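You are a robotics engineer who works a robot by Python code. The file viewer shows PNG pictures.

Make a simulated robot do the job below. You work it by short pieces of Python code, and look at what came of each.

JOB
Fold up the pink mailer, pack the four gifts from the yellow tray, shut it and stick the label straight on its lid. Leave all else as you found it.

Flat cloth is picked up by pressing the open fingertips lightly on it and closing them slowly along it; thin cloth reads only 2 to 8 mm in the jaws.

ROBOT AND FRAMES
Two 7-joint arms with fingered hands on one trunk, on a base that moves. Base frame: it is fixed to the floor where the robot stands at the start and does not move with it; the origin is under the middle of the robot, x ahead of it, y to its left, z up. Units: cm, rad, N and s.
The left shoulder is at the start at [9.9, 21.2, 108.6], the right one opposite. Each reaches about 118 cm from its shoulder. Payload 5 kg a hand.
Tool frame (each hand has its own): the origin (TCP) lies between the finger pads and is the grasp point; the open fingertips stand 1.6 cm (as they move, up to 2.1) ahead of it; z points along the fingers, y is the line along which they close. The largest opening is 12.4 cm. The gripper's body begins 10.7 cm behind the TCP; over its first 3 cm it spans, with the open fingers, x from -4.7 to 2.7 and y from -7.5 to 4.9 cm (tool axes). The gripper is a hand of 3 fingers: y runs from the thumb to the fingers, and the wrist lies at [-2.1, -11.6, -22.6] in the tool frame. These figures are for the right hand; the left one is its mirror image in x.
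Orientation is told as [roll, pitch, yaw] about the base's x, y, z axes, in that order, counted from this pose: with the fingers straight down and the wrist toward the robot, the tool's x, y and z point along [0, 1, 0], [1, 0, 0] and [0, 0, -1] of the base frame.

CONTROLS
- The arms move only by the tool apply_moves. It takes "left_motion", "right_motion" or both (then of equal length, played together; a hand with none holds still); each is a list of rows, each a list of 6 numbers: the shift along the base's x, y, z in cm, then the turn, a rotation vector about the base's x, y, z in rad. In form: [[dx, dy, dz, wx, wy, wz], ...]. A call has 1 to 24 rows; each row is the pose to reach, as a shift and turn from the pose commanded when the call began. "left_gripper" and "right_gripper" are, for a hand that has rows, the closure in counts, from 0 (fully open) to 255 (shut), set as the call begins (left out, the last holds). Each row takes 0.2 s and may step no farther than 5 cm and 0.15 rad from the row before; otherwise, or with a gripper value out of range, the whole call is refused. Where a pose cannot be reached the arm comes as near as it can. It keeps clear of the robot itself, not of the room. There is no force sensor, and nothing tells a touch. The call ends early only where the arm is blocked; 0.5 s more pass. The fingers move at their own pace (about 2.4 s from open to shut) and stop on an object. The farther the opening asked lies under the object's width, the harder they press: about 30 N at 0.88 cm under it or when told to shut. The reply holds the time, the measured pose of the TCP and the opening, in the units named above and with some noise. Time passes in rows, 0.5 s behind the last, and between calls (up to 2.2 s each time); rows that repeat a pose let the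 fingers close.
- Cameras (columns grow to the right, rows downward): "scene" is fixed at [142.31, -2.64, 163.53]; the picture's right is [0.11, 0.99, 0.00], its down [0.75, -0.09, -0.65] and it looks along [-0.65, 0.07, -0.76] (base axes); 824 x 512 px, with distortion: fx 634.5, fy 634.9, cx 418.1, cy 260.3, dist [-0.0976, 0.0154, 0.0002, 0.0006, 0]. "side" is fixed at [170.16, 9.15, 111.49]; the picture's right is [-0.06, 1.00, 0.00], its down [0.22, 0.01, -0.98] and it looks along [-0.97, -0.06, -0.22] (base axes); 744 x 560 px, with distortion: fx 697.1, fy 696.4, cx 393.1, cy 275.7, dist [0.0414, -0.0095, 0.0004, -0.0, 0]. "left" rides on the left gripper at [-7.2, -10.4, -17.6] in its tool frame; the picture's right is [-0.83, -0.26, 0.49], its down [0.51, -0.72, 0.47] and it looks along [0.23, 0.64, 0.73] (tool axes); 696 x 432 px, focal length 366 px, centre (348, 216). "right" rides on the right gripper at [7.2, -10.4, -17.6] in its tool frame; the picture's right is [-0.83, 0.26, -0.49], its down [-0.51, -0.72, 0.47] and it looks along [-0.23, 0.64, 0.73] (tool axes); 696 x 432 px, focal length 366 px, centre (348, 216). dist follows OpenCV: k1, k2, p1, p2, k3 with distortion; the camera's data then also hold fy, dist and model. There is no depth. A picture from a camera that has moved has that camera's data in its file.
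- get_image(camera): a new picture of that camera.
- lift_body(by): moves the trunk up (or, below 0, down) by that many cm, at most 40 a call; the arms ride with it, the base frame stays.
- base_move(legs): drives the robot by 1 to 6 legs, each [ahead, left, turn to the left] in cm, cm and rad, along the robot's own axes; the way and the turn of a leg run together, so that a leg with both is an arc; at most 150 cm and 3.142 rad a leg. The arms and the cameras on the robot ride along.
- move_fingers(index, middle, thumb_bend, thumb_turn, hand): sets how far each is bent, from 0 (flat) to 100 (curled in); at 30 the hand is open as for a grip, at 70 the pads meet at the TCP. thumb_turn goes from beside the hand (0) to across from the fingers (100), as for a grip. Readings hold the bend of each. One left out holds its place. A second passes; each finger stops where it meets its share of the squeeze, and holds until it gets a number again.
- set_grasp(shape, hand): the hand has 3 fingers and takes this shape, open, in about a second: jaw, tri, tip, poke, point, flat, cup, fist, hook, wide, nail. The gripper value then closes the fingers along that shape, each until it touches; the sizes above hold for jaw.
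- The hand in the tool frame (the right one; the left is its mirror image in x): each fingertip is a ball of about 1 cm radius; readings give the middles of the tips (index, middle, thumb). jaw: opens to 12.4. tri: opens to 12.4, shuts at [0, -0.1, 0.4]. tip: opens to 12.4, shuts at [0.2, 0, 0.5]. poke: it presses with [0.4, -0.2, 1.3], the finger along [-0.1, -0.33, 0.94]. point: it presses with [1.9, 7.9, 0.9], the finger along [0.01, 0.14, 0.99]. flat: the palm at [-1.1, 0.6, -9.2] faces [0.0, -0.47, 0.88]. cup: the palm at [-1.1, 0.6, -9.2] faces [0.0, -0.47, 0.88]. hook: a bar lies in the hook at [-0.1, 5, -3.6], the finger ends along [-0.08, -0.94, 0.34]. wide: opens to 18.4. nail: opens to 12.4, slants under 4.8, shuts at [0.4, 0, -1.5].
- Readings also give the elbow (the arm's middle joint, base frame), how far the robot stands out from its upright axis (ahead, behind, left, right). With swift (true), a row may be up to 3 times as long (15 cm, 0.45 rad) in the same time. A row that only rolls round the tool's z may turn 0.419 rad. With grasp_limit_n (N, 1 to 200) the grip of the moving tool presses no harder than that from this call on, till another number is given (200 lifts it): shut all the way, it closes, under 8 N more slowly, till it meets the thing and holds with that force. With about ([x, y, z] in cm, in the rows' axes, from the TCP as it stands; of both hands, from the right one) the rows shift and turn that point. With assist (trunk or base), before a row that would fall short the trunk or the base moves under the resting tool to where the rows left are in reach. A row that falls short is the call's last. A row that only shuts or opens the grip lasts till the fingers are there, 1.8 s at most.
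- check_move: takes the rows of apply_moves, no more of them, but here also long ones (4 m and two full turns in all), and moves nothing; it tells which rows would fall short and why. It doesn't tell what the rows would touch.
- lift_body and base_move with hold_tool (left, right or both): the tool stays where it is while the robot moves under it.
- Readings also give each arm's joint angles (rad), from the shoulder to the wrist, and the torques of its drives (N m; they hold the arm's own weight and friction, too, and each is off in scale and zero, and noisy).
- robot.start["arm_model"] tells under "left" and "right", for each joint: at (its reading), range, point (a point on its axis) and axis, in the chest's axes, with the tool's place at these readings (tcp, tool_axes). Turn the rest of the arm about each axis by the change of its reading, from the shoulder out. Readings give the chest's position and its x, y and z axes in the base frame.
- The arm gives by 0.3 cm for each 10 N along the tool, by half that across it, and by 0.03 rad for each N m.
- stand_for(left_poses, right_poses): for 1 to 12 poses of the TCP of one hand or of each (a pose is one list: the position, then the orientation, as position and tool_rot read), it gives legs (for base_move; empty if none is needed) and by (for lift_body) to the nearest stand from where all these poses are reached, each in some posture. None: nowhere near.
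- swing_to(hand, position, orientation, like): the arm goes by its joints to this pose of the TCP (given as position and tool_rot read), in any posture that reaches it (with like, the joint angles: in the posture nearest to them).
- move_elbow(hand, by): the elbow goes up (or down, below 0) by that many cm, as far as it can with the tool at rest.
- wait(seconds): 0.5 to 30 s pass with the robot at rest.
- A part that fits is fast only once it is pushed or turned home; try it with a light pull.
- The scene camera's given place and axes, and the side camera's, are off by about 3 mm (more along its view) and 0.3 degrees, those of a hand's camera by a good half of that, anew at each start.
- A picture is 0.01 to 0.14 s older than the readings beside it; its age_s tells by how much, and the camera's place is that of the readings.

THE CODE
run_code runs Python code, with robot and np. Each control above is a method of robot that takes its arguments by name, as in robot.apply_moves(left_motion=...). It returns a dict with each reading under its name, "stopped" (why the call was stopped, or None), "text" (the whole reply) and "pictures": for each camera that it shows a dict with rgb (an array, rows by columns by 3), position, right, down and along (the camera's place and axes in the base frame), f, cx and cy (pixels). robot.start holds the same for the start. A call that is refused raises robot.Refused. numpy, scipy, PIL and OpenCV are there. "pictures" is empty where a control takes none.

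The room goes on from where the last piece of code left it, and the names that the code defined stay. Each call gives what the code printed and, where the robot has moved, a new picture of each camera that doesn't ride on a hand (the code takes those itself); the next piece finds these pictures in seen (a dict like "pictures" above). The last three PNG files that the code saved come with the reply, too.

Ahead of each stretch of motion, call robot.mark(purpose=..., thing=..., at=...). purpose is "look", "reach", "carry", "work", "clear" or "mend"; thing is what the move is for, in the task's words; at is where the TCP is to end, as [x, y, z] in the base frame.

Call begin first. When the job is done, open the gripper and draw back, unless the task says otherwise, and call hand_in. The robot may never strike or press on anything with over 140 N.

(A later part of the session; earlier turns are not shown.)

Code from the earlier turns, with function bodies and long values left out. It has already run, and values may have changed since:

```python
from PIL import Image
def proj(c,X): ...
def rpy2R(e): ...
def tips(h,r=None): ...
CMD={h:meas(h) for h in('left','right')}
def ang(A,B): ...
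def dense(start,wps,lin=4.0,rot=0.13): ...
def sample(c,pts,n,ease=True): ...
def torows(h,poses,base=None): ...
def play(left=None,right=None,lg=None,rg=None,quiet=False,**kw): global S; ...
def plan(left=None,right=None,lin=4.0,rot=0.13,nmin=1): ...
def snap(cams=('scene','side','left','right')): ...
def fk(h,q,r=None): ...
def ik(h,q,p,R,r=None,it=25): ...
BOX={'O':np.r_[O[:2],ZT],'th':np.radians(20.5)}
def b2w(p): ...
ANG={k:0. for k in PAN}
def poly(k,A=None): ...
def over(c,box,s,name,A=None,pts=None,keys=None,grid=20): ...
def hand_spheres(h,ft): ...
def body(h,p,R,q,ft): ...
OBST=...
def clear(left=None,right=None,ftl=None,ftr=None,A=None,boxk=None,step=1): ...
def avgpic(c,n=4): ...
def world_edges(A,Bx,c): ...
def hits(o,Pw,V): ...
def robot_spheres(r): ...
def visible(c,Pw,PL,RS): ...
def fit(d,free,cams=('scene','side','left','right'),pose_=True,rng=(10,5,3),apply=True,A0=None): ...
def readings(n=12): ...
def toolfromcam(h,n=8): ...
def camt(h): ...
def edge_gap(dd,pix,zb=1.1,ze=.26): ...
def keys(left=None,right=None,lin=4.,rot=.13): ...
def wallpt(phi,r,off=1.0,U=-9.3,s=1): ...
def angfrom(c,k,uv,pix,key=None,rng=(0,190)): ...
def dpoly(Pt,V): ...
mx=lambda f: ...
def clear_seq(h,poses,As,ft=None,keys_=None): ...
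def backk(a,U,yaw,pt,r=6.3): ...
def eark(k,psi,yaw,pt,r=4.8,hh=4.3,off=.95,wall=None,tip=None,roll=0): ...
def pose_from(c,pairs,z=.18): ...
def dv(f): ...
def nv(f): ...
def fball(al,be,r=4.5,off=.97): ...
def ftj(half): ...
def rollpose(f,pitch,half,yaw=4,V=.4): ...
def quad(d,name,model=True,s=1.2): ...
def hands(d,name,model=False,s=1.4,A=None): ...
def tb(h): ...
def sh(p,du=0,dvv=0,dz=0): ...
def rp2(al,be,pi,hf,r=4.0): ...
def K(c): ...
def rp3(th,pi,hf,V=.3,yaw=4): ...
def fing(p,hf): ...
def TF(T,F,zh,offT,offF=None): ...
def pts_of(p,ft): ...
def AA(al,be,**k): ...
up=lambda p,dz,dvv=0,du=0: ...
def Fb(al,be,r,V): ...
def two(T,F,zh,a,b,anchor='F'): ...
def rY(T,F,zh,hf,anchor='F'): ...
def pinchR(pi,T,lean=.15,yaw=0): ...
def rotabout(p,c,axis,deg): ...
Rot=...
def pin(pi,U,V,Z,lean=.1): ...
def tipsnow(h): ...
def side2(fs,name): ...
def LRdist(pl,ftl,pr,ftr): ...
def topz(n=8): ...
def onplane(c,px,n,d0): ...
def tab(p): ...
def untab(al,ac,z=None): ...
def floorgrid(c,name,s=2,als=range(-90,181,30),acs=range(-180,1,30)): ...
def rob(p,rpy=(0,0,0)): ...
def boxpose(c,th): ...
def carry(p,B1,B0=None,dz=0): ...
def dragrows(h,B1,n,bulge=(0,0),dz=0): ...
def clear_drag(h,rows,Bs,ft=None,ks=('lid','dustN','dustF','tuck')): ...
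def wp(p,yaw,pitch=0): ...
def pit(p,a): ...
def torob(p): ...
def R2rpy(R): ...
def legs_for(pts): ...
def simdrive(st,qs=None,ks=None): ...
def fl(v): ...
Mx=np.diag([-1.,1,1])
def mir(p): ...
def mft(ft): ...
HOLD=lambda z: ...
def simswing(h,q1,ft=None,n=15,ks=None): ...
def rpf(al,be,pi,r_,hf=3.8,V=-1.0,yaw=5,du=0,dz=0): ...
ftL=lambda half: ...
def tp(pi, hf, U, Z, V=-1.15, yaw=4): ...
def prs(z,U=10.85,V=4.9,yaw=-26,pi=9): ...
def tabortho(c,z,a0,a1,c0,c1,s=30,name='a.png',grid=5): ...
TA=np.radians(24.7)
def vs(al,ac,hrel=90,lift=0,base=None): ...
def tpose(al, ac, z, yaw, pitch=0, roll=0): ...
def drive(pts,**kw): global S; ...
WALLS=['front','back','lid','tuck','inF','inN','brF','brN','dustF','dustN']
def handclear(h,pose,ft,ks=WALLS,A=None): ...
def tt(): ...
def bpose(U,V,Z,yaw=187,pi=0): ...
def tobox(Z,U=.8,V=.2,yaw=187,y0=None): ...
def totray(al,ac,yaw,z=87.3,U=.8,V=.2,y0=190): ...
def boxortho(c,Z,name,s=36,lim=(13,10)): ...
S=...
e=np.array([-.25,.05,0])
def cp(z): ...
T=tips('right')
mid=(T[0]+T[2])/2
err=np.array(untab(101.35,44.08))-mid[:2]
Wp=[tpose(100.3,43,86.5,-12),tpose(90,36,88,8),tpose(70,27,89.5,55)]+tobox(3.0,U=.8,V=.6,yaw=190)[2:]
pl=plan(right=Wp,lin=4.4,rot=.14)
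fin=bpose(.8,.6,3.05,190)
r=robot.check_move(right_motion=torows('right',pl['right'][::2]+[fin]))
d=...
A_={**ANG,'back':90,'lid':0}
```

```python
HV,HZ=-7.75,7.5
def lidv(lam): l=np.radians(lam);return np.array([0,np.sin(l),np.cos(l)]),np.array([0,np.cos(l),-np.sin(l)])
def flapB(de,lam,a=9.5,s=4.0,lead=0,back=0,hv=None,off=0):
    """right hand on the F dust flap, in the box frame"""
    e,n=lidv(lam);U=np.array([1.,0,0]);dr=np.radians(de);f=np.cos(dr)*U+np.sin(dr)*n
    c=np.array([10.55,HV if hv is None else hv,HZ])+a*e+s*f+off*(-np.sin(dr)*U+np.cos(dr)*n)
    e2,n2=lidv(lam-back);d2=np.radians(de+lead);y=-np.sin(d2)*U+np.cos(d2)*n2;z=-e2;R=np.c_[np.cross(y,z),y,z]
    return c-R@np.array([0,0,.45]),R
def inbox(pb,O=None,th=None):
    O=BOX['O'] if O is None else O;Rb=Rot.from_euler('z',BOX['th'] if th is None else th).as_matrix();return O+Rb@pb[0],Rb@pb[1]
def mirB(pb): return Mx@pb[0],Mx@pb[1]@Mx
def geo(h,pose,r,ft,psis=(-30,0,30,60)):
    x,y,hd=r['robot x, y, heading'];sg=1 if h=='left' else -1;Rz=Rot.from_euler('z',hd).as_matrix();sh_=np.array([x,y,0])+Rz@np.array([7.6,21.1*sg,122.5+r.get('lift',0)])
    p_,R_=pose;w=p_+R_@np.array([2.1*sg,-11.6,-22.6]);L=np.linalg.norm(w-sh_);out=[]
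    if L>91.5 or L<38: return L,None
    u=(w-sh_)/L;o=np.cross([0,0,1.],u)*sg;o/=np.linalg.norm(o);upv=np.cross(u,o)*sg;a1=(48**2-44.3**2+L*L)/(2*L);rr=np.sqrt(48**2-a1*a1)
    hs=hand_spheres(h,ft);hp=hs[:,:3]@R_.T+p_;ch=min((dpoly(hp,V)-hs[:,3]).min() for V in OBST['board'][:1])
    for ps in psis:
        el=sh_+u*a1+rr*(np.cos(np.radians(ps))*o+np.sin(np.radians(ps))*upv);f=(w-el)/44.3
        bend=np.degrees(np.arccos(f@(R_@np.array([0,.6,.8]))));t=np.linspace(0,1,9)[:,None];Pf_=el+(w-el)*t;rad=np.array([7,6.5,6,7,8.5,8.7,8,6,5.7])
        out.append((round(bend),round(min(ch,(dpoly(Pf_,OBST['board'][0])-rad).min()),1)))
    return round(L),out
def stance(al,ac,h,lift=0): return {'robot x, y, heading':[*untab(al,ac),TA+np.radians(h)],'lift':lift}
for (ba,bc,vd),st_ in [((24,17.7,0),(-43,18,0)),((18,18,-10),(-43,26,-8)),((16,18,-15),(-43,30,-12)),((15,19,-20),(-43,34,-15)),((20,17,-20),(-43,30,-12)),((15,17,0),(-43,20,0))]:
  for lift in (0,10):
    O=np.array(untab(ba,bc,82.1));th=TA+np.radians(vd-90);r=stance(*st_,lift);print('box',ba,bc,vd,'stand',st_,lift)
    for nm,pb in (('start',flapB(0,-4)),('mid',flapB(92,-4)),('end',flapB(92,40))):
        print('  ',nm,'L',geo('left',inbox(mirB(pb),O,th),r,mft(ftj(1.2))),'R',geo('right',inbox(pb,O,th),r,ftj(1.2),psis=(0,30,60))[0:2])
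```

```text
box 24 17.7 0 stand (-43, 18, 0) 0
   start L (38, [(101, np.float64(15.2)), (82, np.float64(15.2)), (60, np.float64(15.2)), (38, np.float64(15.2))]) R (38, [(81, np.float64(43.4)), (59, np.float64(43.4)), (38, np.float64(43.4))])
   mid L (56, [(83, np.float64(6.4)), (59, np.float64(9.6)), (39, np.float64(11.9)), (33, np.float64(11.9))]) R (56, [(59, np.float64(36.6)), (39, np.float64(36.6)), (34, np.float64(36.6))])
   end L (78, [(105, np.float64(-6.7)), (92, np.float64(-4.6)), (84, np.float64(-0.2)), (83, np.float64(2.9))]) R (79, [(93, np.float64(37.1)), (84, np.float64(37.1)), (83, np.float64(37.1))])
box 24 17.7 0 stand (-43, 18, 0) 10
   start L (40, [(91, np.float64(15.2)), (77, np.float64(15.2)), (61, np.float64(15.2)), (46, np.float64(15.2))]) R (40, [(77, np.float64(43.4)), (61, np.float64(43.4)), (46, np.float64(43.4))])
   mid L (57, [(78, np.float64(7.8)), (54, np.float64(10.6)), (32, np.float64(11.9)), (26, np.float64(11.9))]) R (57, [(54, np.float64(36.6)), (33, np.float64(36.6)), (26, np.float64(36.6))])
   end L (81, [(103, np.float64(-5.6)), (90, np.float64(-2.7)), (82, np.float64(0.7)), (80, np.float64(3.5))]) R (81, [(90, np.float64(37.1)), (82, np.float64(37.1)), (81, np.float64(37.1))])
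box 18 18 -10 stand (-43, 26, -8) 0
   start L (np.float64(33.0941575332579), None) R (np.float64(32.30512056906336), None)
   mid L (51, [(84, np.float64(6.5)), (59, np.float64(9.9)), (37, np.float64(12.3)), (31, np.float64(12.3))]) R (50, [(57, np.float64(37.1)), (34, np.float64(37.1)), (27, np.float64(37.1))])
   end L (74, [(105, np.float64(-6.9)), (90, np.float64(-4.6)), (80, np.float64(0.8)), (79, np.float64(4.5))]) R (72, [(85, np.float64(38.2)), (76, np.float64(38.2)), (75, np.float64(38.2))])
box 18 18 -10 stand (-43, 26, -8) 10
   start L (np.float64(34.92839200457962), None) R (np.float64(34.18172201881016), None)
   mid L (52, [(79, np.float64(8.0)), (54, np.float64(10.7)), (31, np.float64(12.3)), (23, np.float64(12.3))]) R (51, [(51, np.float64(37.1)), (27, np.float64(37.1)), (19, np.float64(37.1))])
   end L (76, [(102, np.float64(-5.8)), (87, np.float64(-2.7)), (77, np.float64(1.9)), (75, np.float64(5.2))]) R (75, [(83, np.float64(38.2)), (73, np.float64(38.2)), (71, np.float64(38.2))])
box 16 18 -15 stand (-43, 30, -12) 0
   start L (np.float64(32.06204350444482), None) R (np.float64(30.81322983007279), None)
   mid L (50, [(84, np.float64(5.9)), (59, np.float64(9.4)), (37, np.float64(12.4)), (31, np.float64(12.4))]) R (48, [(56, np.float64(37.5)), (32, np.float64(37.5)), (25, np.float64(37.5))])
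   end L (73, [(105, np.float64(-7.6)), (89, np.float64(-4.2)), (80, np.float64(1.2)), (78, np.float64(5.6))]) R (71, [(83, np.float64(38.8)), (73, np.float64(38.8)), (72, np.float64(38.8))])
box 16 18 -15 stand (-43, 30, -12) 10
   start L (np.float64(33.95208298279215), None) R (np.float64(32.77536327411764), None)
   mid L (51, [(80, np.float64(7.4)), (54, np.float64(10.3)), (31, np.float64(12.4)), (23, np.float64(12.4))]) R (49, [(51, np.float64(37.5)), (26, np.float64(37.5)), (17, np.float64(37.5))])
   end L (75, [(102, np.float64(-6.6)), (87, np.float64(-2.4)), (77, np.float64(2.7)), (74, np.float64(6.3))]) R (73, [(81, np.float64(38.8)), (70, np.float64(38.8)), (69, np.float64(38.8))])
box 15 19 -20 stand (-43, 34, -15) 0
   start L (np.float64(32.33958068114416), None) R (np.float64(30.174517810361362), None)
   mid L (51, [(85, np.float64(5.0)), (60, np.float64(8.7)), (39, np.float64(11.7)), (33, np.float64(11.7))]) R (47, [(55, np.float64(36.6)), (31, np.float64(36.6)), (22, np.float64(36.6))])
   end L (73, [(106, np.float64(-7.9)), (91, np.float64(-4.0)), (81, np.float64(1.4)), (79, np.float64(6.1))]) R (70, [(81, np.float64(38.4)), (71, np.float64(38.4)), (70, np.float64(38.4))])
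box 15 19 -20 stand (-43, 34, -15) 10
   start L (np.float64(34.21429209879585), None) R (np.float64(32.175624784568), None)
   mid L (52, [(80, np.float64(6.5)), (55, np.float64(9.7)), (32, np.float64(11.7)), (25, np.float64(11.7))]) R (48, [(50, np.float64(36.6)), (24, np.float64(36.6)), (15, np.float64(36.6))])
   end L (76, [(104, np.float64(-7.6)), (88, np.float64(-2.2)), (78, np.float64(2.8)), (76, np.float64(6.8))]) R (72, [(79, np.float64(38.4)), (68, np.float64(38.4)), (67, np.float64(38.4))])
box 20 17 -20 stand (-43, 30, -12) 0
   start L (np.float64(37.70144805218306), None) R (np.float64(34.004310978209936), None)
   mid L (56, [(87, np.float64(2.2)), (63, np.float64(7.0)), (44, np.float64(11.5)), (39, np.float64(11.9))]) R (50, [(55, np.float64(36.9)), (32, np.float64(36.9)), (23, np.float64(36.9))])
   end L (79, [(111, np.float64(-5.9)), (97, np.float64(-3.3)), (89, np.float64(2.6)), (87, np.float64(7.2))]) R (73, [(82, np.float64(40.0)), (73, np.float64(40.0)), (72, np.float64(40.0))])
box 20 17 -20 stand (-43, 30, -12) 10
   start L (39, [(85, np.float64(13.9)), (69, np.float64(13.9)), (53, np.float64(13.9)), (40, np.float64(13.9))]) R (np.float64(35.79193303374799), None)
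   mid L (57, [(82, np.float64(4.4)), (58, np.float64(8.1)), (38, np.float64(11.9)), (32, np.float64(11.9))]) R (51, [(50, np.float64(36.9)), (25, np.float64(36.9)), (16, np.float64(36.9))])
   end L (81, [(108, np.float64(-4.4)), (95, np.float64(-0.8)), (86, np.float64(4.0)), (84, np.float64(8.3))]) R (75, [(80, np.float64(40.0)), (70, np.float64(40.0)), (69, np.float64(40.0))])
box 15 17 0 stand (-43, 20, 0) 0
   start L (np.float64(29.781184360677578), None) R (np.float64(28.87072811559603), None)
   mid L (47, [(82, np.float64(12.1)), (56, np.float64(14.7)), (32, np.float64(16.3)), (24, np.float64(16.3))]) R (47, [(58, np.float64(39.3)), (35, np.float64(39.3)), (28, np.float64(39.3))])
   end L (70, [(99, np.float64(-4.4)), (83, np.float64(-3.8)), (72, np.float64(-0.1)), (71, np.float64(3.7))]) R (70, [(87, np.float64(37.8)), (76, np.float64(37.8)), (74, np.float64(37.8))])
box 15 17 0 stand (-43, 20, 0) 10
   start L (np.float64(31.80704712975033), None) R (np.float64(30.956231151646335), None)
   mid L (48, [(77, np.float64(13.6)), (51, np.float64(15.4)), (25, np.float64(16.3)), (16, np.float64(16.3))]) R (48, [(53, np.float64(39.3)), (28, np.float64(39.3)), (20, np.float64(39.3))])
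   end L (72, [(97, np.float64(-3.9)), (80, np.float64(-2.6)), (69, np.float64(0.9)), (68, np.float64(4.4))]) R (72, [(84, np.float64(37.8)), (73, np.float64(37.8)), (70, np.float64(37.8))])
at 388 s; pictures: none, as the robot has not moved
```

```python
def flapL(de,lam,a=9.6,s=4.0,gam=None,lead=0,off=0,hv=None,back=0):
    """left hand on the F dust flap (thumb on its inner face), box frame"""
    gam=20*min(1,max(0,de)/92) if gam is None else gam
    e,n=lidv(lam);U=np.array([1.,0,0]);dr=np.radians(de);f=np.cos(dr)*U+np.sin(dr)*n;m=-np.sin(dr)*U+np.cos(dr)*n
    c=np.array([10.55,HV if hv is None else hv,HZ])+a*e+s*f+off*m
    e2,n2=lidv(lam+back);d2=np.radians(de+lead);m2=-np.sin(d2)*U+np.cos(d2)*n2;g_=np.radians(gam)
    z=-np.cos(g_)*e2+np.sin(g_)*m2;y=-np.cos(g_)*m2-np.sin(g_)*e2;R=np.c_[np.cross(y,z),y,z]
    return c-R@np.array([0,0,.45]),R
O1=np.array(untab(26.5,19.5,82.1));th1=TA+np.radians(-57-90);print(np.degrees(th1-BOX['th']))
grip=(np.array([-4.5,7.8,5.8]),rpy2R(np.radians([0,0,270])))
O0,th0=BOX['O'].copy(),BOX['th']
turn=[inbox(grip,O0+(O1-O0)*t,th0+(th1-th0)*t) for t in (1-np.cos(np.linspace(0,np.pi,17)[1:]))/2*.5+np.linspace(0,1,17)[1:]*.5]
pre=[bpose(.8,.8,7,190),bpose(0,3,11,205),bpose(-3,7,11.5,245),bpose(-4.5,7.8,11,270)]
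pl=plan(right=pre,lin=4.2,rot=.145);print(len(pl['right']))
clear(right=pl['right'],boxk=WALLS)
print(handclear('right',pl['right'][-1],ftj(7.1))[:3],handclear('right',inbox(grip),ftj(6))[:3])
q=np.array(S['right_joint angles'])
for pp in pl['right']+[inbox(grip)]+turn: q,e=ik('right',q,*pp)
print('after turn',q.round(2),e,max(ang(a[1],b[1]) for a,b in zip(turn,turn[1:])))
print(robot.check_move(right_motion=torows('right',pl['right'][::2]+[inbox(grip)]+turn[::2]))['text'][:60])
sav=dict(BOX);BOX.update(O=O1,th=th1)
try:
    qs={'right':q,'left':np.array(S['left_joint angles'])};prev={'right':turn[-1],'left':CMD['left']}
    for de,lam,a in [(0,-4,17),(0,-4,9.6),(45,-4,9.6),(92,-4,9.6),(92,20,9.6),(92,44,9.6),(92,44,16)]:
        pb=flapL(de,lam,a);B={};o=[]
        for h,pp in(('left',inbox(pb)),('right',inbox(mirB(pb)))):
            for x in sample(*dense(prev[h],[pp]),8): qs[h],e=ik(h,qs[h],*x)
            prev[h]=pp;ft=ftj(1.2) if h=='right' else mft(ftj(1.2));B[h]=body(h,*pp,qs[h],hand_spheres(h,ft))
            A={**ANG,'back':87,'lid':lam+3,'dustF':de,'dustN':de}
            o.append((h[0],qs[h].round(1).tolist(),'MISS' if e>.01 else '',round(float(min((dpoly(B[h][:,:3],V)-B[h][:,3]).min() for V in OBST['board'])),1),handclear(h,pp,ft,['lid','tuck','brF','brN'],A)[0]))
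        D=np.linalg.norm(B['left'][:,None,:3]-B['right'][None,:,:3],axis=2)-B['left'][:,None,3]-B['right'][None,:,3]
        print(de,lam,a,'LR %.1f'%D.min());[print('    ',x) for x in o]
finally: BOX.update(sav)
```

```text
-88.43189094659881
11
right q [ 1.99  0.17 -1.6   1.13  2.06 -1.1  -1.  ] elbow [124.55  17.48 119.02]
{'r:table': (7.5, 'index', 0), 'r:front': (4.5, 'thumb', 5), 'r:back': (6.2, 'index', 0), 'r:lid': (4.5, 'cam', 0), 'r:tuck': (3.9, 'cam', 0), 'r:inF': (4.6, 'thumb', 0), 'r:inN': (5.9, 'index', 0), 'r:brF': (4.6, 'thumb', 0), 'r:brN': (5.9, 'index', 0), 'r:dustF': (4.8, 'cam', 0), 'r:dustN': (7.5, 'index', 0), 'L-R': (16.2, 'cam', 'cam', 0)}
[('inN', (4.6, 'middle')), ('brN', (4.6, 'middle')), ('front', (6.6, 'thumb'))] [('inN', (3.7, 'middle')), ('brN', (3.7, 'middle')), ('front', (4.8, 'index'))]
after turn [ 2.16  0.27 -1.94  1.89  0.85 -1.16  1.61] 9.299305055342384e-07 0.12350906423713465
every row is in reach
right fingertips at the last pose, as 
0 -4 17 LR 11.3
     ('l', [1.3, 0.6, -0.2, 1.8, 0.5, -2.0, 0.4], '', 30.2, ('tuck', (2.7, 'index')))
     ('r', [2.3, 0.3, -1.8, 1.4, 1.4, -1.1, 1.0], '', 8.5, ('tuck', (2.7, 'index')))
0 -4 9.6 LR 11.3
     ('l', [1.2, 0.6, -0.1, 1.8, 0.5, -1.8, 0.5], '', 29.6, ('lid', (2.3, 'index')))
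     ('r', [2.3, 0.3, -1.8, 1.4, 1.3, -1.0, 1.0], '', 8.6, ('lid', (2.3, 'index')))
45 -4 9.6 LR 3.1
     ('l', [1.7, 0.9, -1.0, 1.7, 1.0, -2.0, 1.6], '', 26.7, ('lid', (2.3, 'index')))
     ('r', [2.3, 0.1, -1.9, 1.3, 1.4, -1.5, 1.7], '', 10.3, ('lid', (2.3, 'index')))
92 -4 9.6 LR 3.2
     ('l', [1.9, 0.9, -1.3, 1.6, 1.4, -2.0, 2.5], '', 26.4, ('tuck', (1.9, 'thumb')))
     ('r', [2.2, 0.1, -1.8, 1.2, 1.7, -1.7, 2.4], '', 13.8, ('tuck', (1.9, 'thumb')))
92 20 9.6 LR 3.2
     ('l', [1.8, 1.1, -1.4, 2.0, 1.1, -1.8, 2.8], '', 33.8, ('tuck', (1.9, 'thumb')))
     ('r', [2.3, 0.2, -1.9, 1.7, 1.3, -1.4, 2.9], '', 20.1, ('tuck', (1.9, 'thumb')))
92 44 9.6 LR 3.2
     ('l', [1.4, 1.1, -1.2, 2.3, 0.5, -1.8, 3.0], '', 34.1, ('brF', (1.5, 'middle')))
     ('r', [1.8, 0.4, -1.6, 1.9, 0.5, -1.7, 3.0], '', 22.5, ('brN', (1.5, 'middle')))
92 44 16 LR 3.2
     ('l', [1.4, 1.1, -1.1, 2.4, 0.5, -1.9, 3.0], '', 39.1, ('lid', (2.4, 'index')))
     ('r', [1.8, 0.4, -1.5, 2.1, 0.6, -1.8, 3.0], '', 28.0, ('lid', (2.4, 'index')))
at 388 s; pictures: scene, side
```

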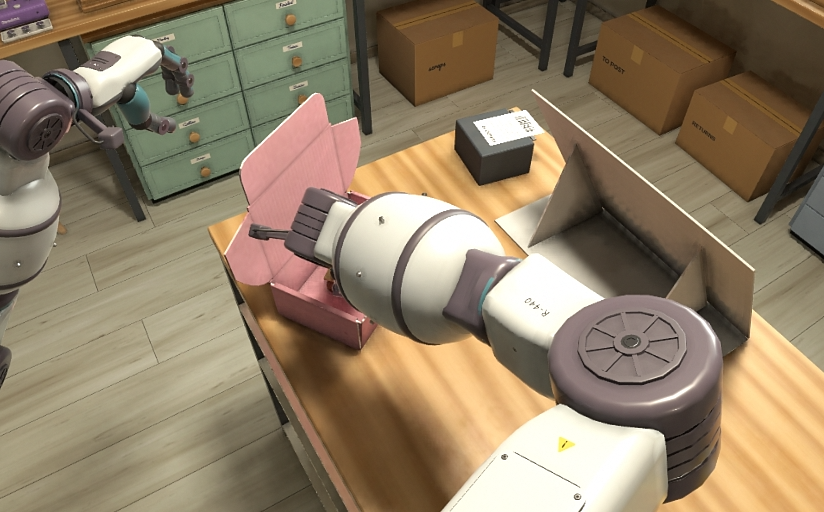

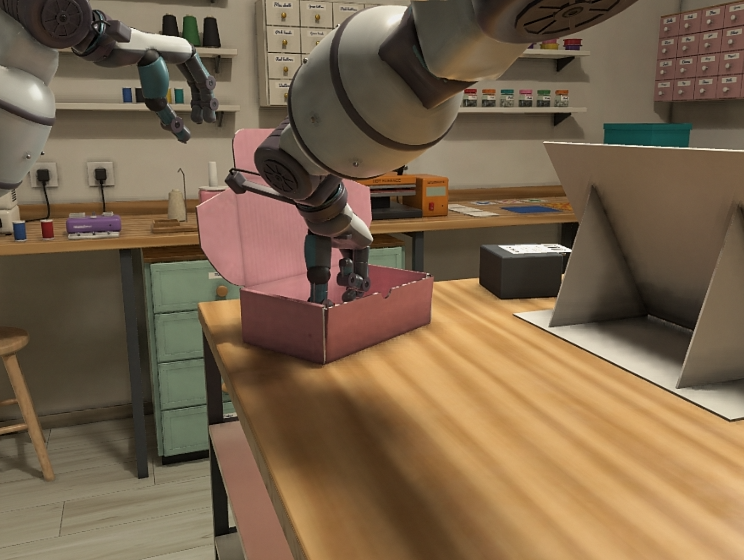

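```python
robot.mark(purpose='clear',thing='card of red buttons (gift)',at=[float(x) for x in pl['right'][1][0]])
play(right=[CMD['right']],rg=152);print(tb('right'))
robot.mark(purpose='reach',thing='front wall of the pink mailer',at=[float(x) for x in inbox(grip)[0]])
play(**pl)
S=robot.set_grasp(shape='jaw',hand='right')
d=snap();fit(d,['front','back','lid'],rng=(6,3),cams=('scene','side','right'))
Image.fromarray(d['right']['rgb']).resize((1392,864)).save('c.png');print(tb('right'))
```

```text
right [76.15 -4.3  85.34] [-0.   -0.    2.73] err [0.02 0.08 0.19] 0.001 w 5.06 [61.0, 94.0, 42.0, 100.0] elb [122.38, 15.61, 123.25]
[[-2.69 -0.25  4.59]
 [ 0.98  2.02  9.  ]
 [ 4.46  1.27  4.66]]
right [75.89  4.52 92.98] [ 0.01 -0.01 -2.16] err [ 0.15 -0.04 -0.12] 0.009 w 5.04 [62.0, 93.0, 43.0, 100.0] elb [124.92, 17.32, 118.55]
fit n 1244 med 0.53 shift [-0.03  0.1 ] dth -0.28 {'front': (np.float64(86.4), np.float64(0.2)), 'back': (np.float64(86.5), np.float64(0.2)), 'lid': (np.float64(-2.1), np.float64(0.3))}
[[-3.56  0.7  10.53]
 [-5.91  1.04 10.45]
 [-4.18 14.88 10.66]]
at 394 s; pictures: scene, side, c.png
```

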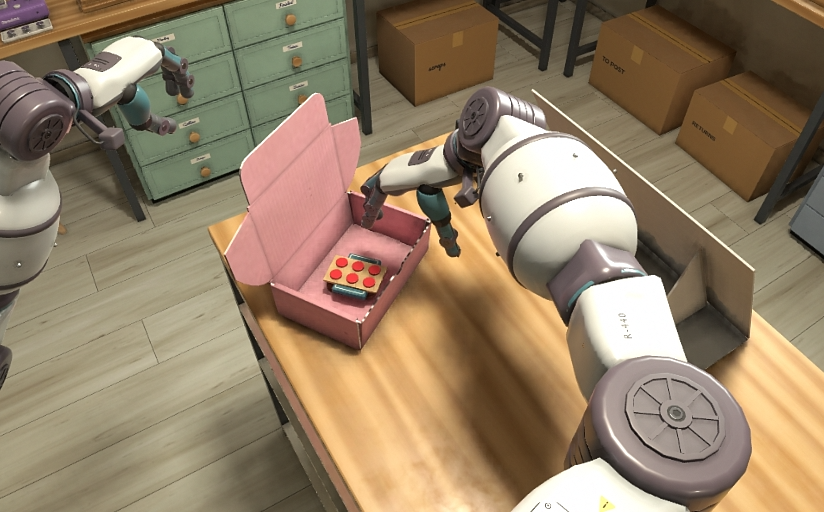

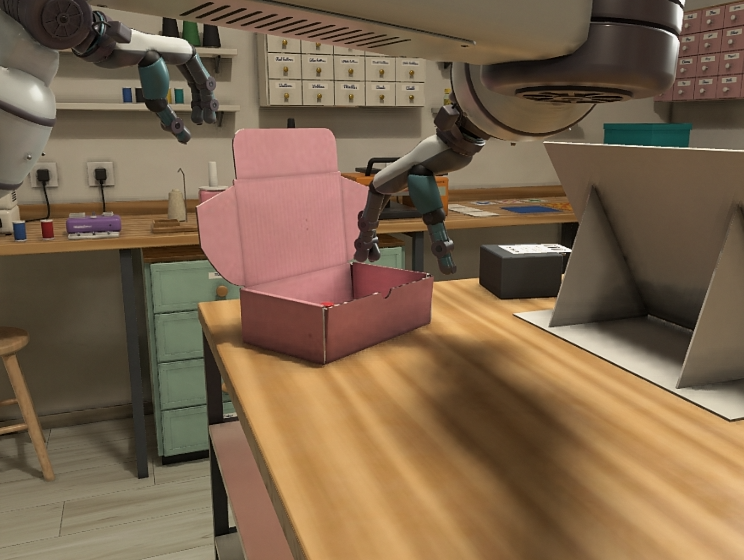

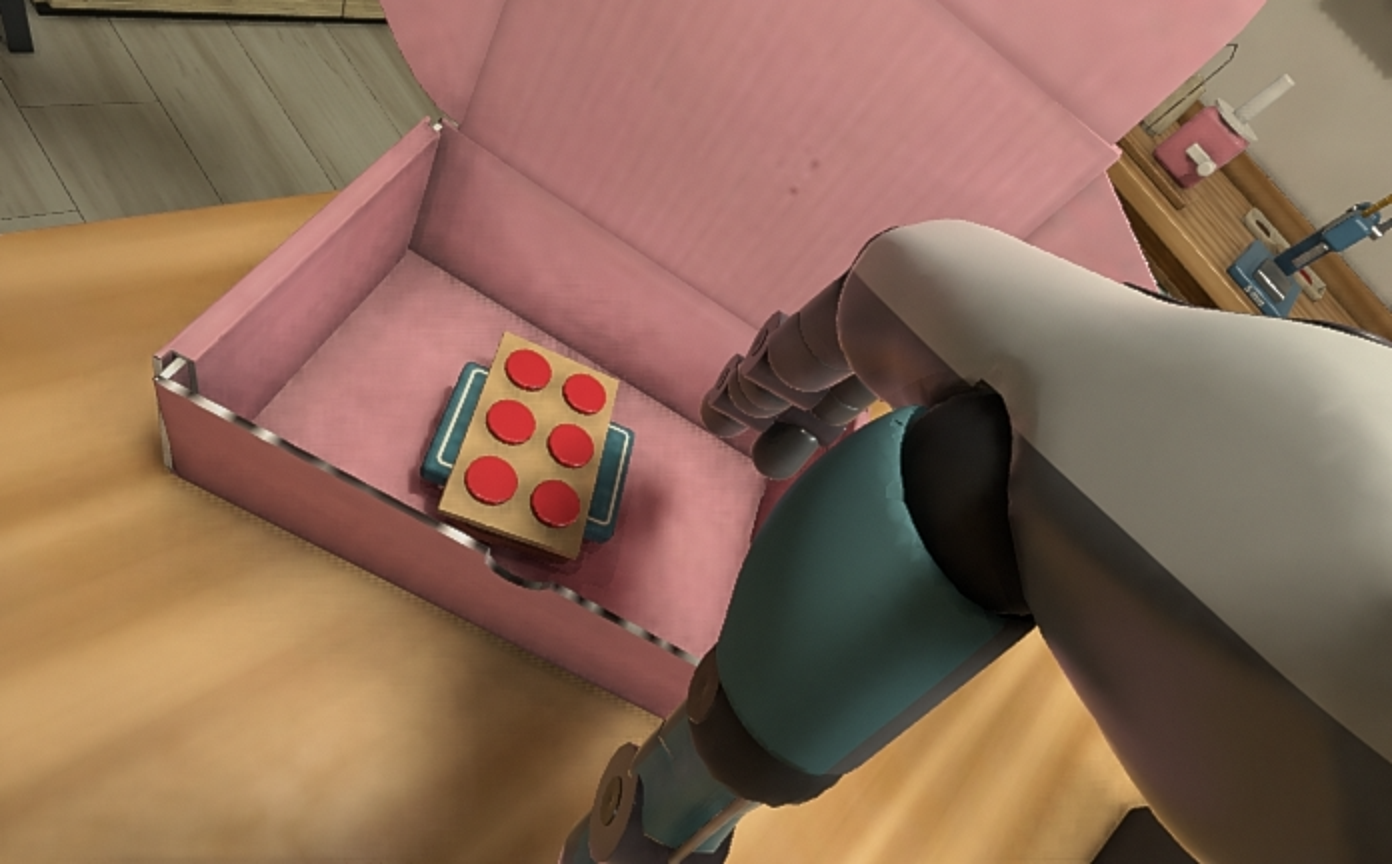

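```python
grip=(np.array([-5.,7.8,6.0]),rpy2R(np.radians([0,0,270])))
O0,th0=BOX['O'].copy(),BOX['th'];g=inbox(grip)
rows=sample(*dense(CMD['right'],[g]),6)
play(right=rows+[g]*4,rg=255);print(tb('right'),S['right_gripper_width'])
if S['right_gripper_width']>.6: play(right=[g]*2);print(tb('right'))
ts=(1-np.cos(np.linspace(0,np.pi,17)[1:]))/2*.5+np.linspace(0,1,17)[1:]*.5
turn=[inbox(grip,O0+(O1-O0)*t,th0+(th1-th0)*t) for t in ts]
robot.mark(purpose='work',thing='pink mailer (turn its front toward the robot)',at=[float(x) for x in turn[-1][0]])
play(right=turn)
BOX.update(O=O1.copy(),th=th1)
d=snap();fit(d,['front','back','lid'],rng=(16,10,5,3),cams=('scene','side','right'))
print(tab(BOX['O']),np.degrees(BOX['th'])-24.7+90,tb('right'))
over(d['right'],(0,0,696,432),2,'c.png');over(d['side'],(200,110,480,380),4,'a.png');Image.fromarray(d['left']['rgb']).resize((1392,864)).save('b.png')
```

```text
right [75.52  5.01 88.02] [ 0.   -0.   -2.17] err [ 0.12  0.08 -0.08] 0.007 w 5.69 [52.0, 53.0, 51.0, 100.0] elb [124.37, 17.03, 115.74]
[[-4.12  4.26  5.39]
 [-6.45  4.38  5.46]
 [-4.93 11.89  5.58]] 5.69
right [75.52  5.01 88.02] [ 0.   -0.   -2.17] err [ 0.12  0.08 -0.08] 0.007 w 2.91 [62.0, 62.0, 58.0, 100.0] elb [124.37, 17.03, 115.74]
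[[-4.09  5.87  5.43]
 [-6.51  5.82  5.39]
 [-4.82 10.7   5.48]]
right [86.15 -1.44 88.02] [-0.   -0.    2.58] err [ 0.26  0.11 -0.08] 0.003 w 0.15 [71.0, 69.0, 70.0, 100.0] elb [129.8, 21.2, 123.12]
fit n 831 med 0.75 shift [-0.11  1.11] dth 13.05 {'front': (np.float64(95.3), np.float64(0.8)), 'back': (np.float64(86.8), np.float64(0.2)), 'lid': (np.float64(-4.0), np.float64(0.4))}
[27.19 18.63] -43.95329270684476 [[-2.38  7.01  5.62]
 [-5.26  6.99  5.44]
 [-3.24  8.76  5.6 ]]
at 401 s; pictures: scene, side, c.png, a.png, b.png
```

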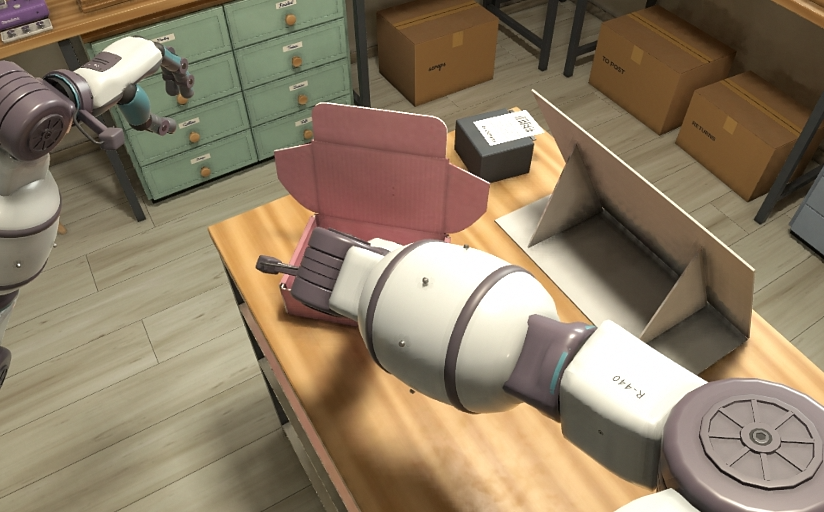

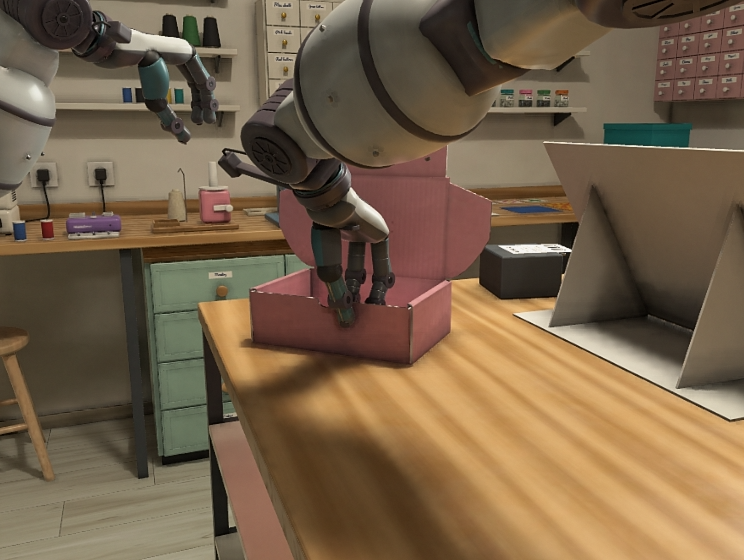

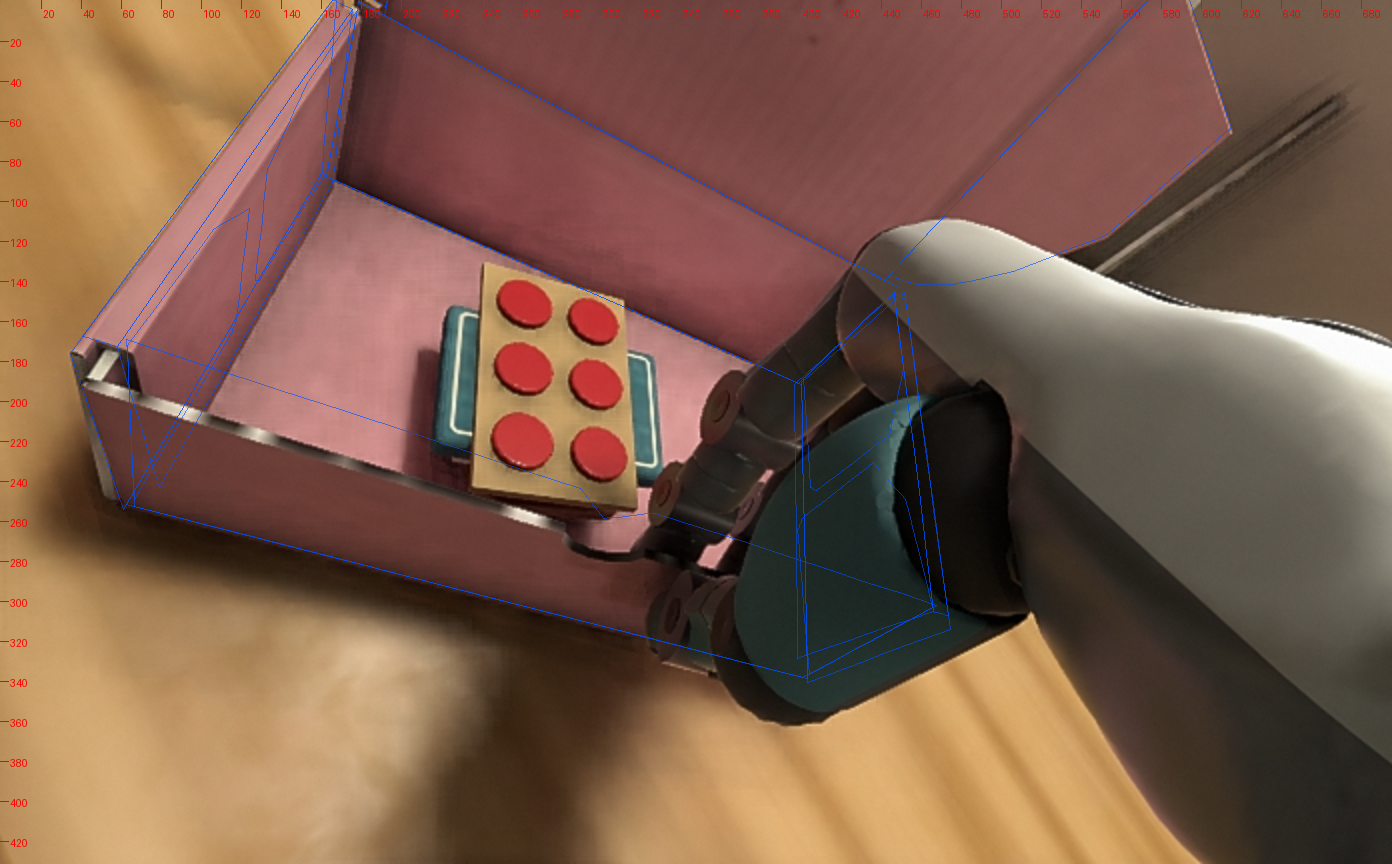

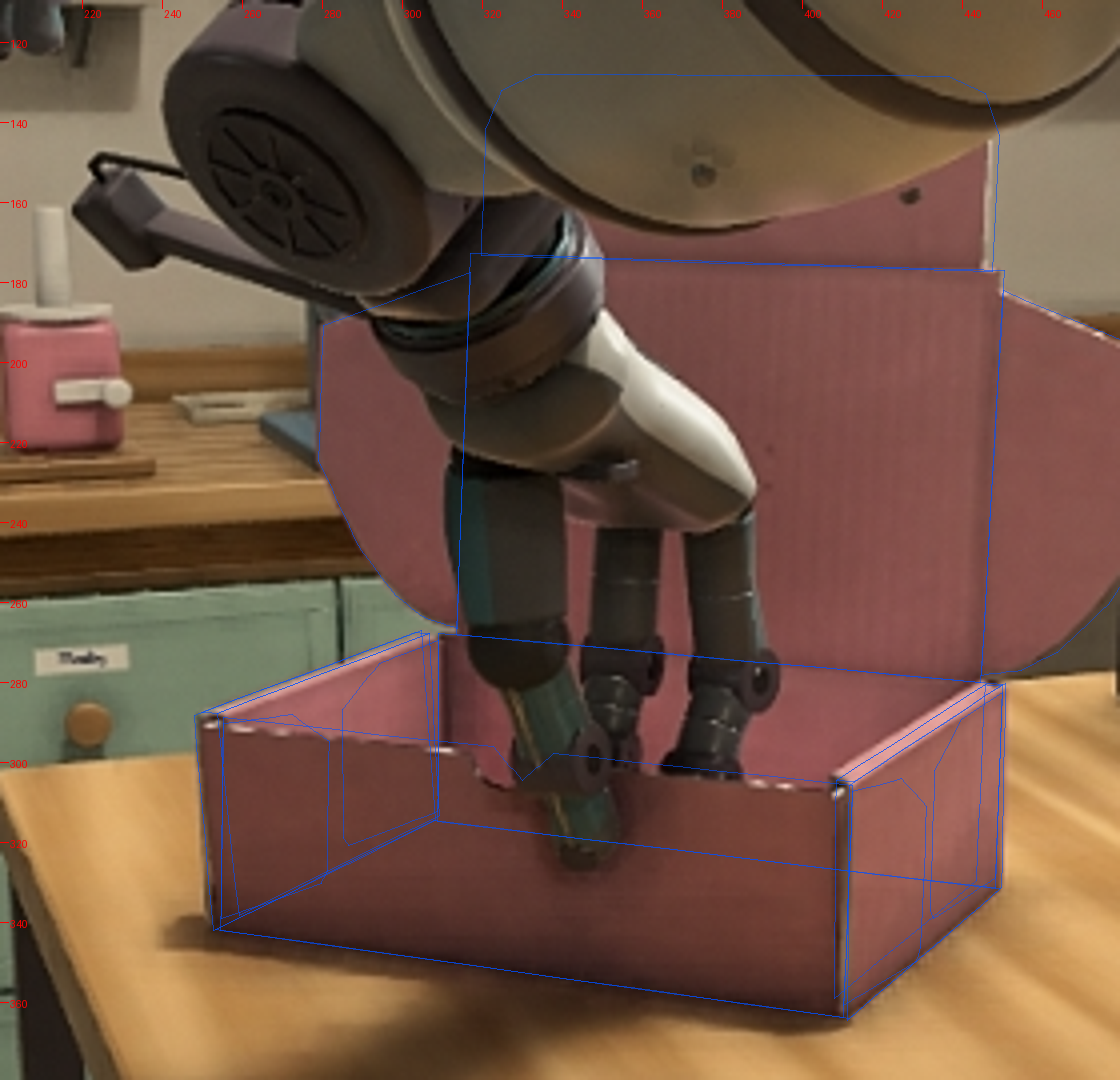

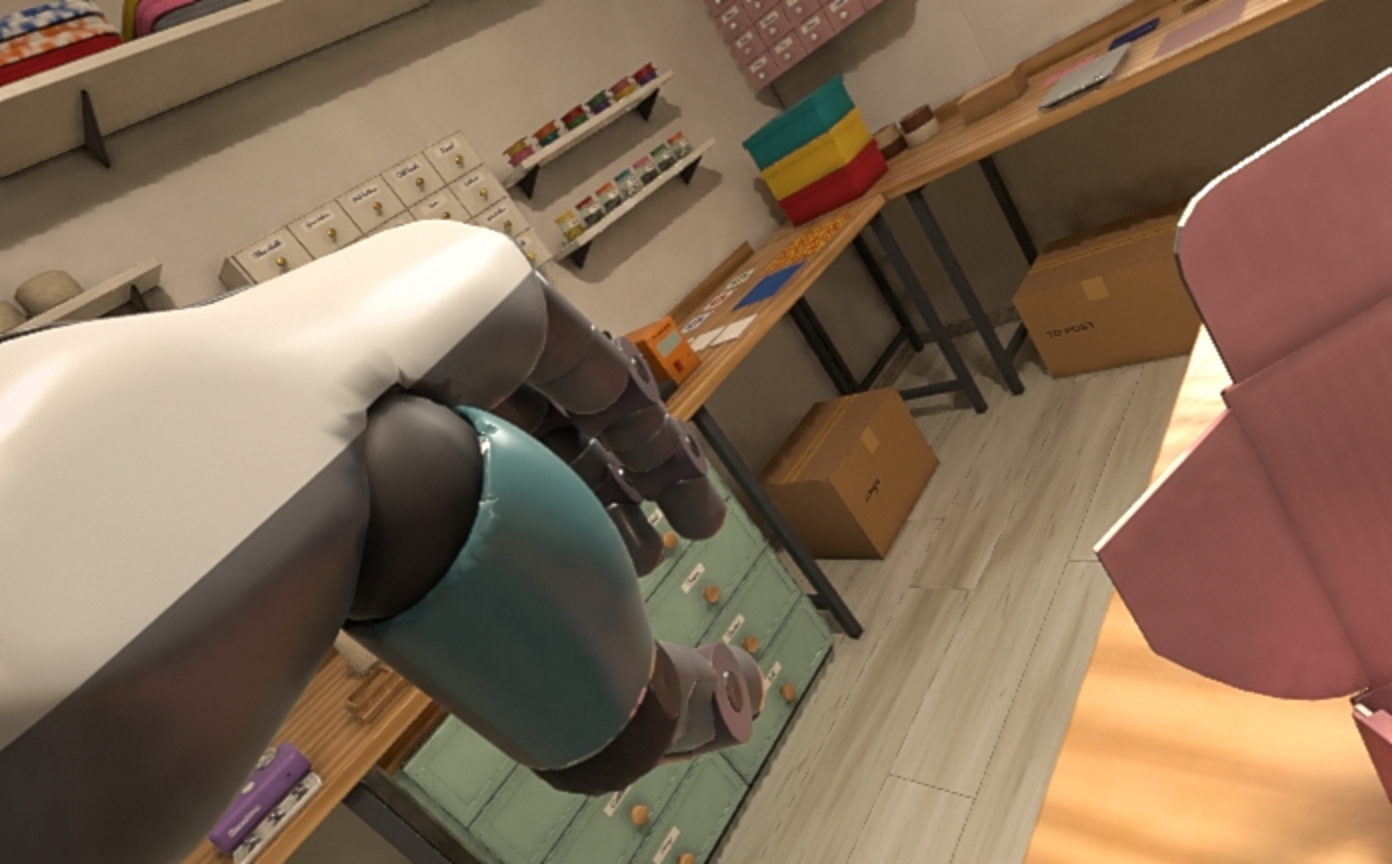

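```python
import inspect
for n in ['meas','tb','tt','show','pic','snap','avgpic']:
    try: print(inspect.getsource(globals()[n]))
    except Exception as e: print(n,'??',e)
ANG['front']=86.
d=snap()
print(type(d),d.keys())
```

```text
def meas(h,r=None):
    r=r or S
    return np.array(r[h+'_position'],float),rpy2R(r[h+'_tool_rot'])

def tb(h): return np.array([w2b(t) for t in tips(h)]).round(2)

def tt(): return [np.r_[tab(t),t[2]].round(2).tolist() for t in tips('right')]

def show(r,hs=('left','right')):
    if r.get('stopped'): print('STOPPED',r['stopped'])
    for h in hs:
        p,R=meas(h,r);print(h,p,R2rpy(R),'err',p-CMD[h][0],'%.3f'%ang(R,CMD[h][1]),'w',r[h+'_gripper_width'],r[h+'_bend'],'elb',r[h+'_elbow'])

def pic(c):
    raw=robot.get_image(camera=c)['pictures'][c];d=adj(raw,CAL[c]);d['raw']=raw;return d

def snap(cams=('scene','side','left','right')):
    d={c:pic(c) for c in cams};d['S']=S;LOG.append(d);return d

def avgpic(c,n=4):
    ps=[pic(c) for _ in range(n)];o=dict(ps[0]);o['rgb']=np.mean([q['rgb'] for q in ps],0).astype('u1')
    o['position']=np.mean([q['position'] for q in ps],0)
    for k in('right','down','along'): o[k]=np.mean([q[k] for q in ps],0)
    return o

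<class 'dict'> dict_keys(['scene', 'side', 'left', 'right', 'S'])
at 401 s; pictures: none, as the robot has not moved
```

```python
def ovl(d,names=('scene','side'),out=('a.png','b.png','c.png'),half=(110,85),s=4,c0=(0,0,9),keys=None):
    for nm,o in zip(names,out):
        c=d[nm];u,v=proj(c,b2w(c0))[0];H,W=c['rgb'].shape[:2]
        if nm in('left','right'): over(c,np.array([0,0,W,H]),1.6,o,grid=50,keys=keys)
        else: over(c,np.array([int(u-half[0]),int(v-half[1]),int(u+half[0]),int(v+half[1])]),s,o,keys=keys)
ovl(d,('scene','side','left'))
print(tb('right'),tipsnow('right'))
```

```text
[[-2.38  7.01  5.62]
 [-5.26  6.99  5.44]
 [-3.24  8.76  5.6 ]] [[-2.35  7.    5.6 ]
 [-5.07  6.89  5.4 ]
 [-3.22  8.6   5.6 ]]
at 401 s; pictures: scene, side, a.png, b.png, c.png
```

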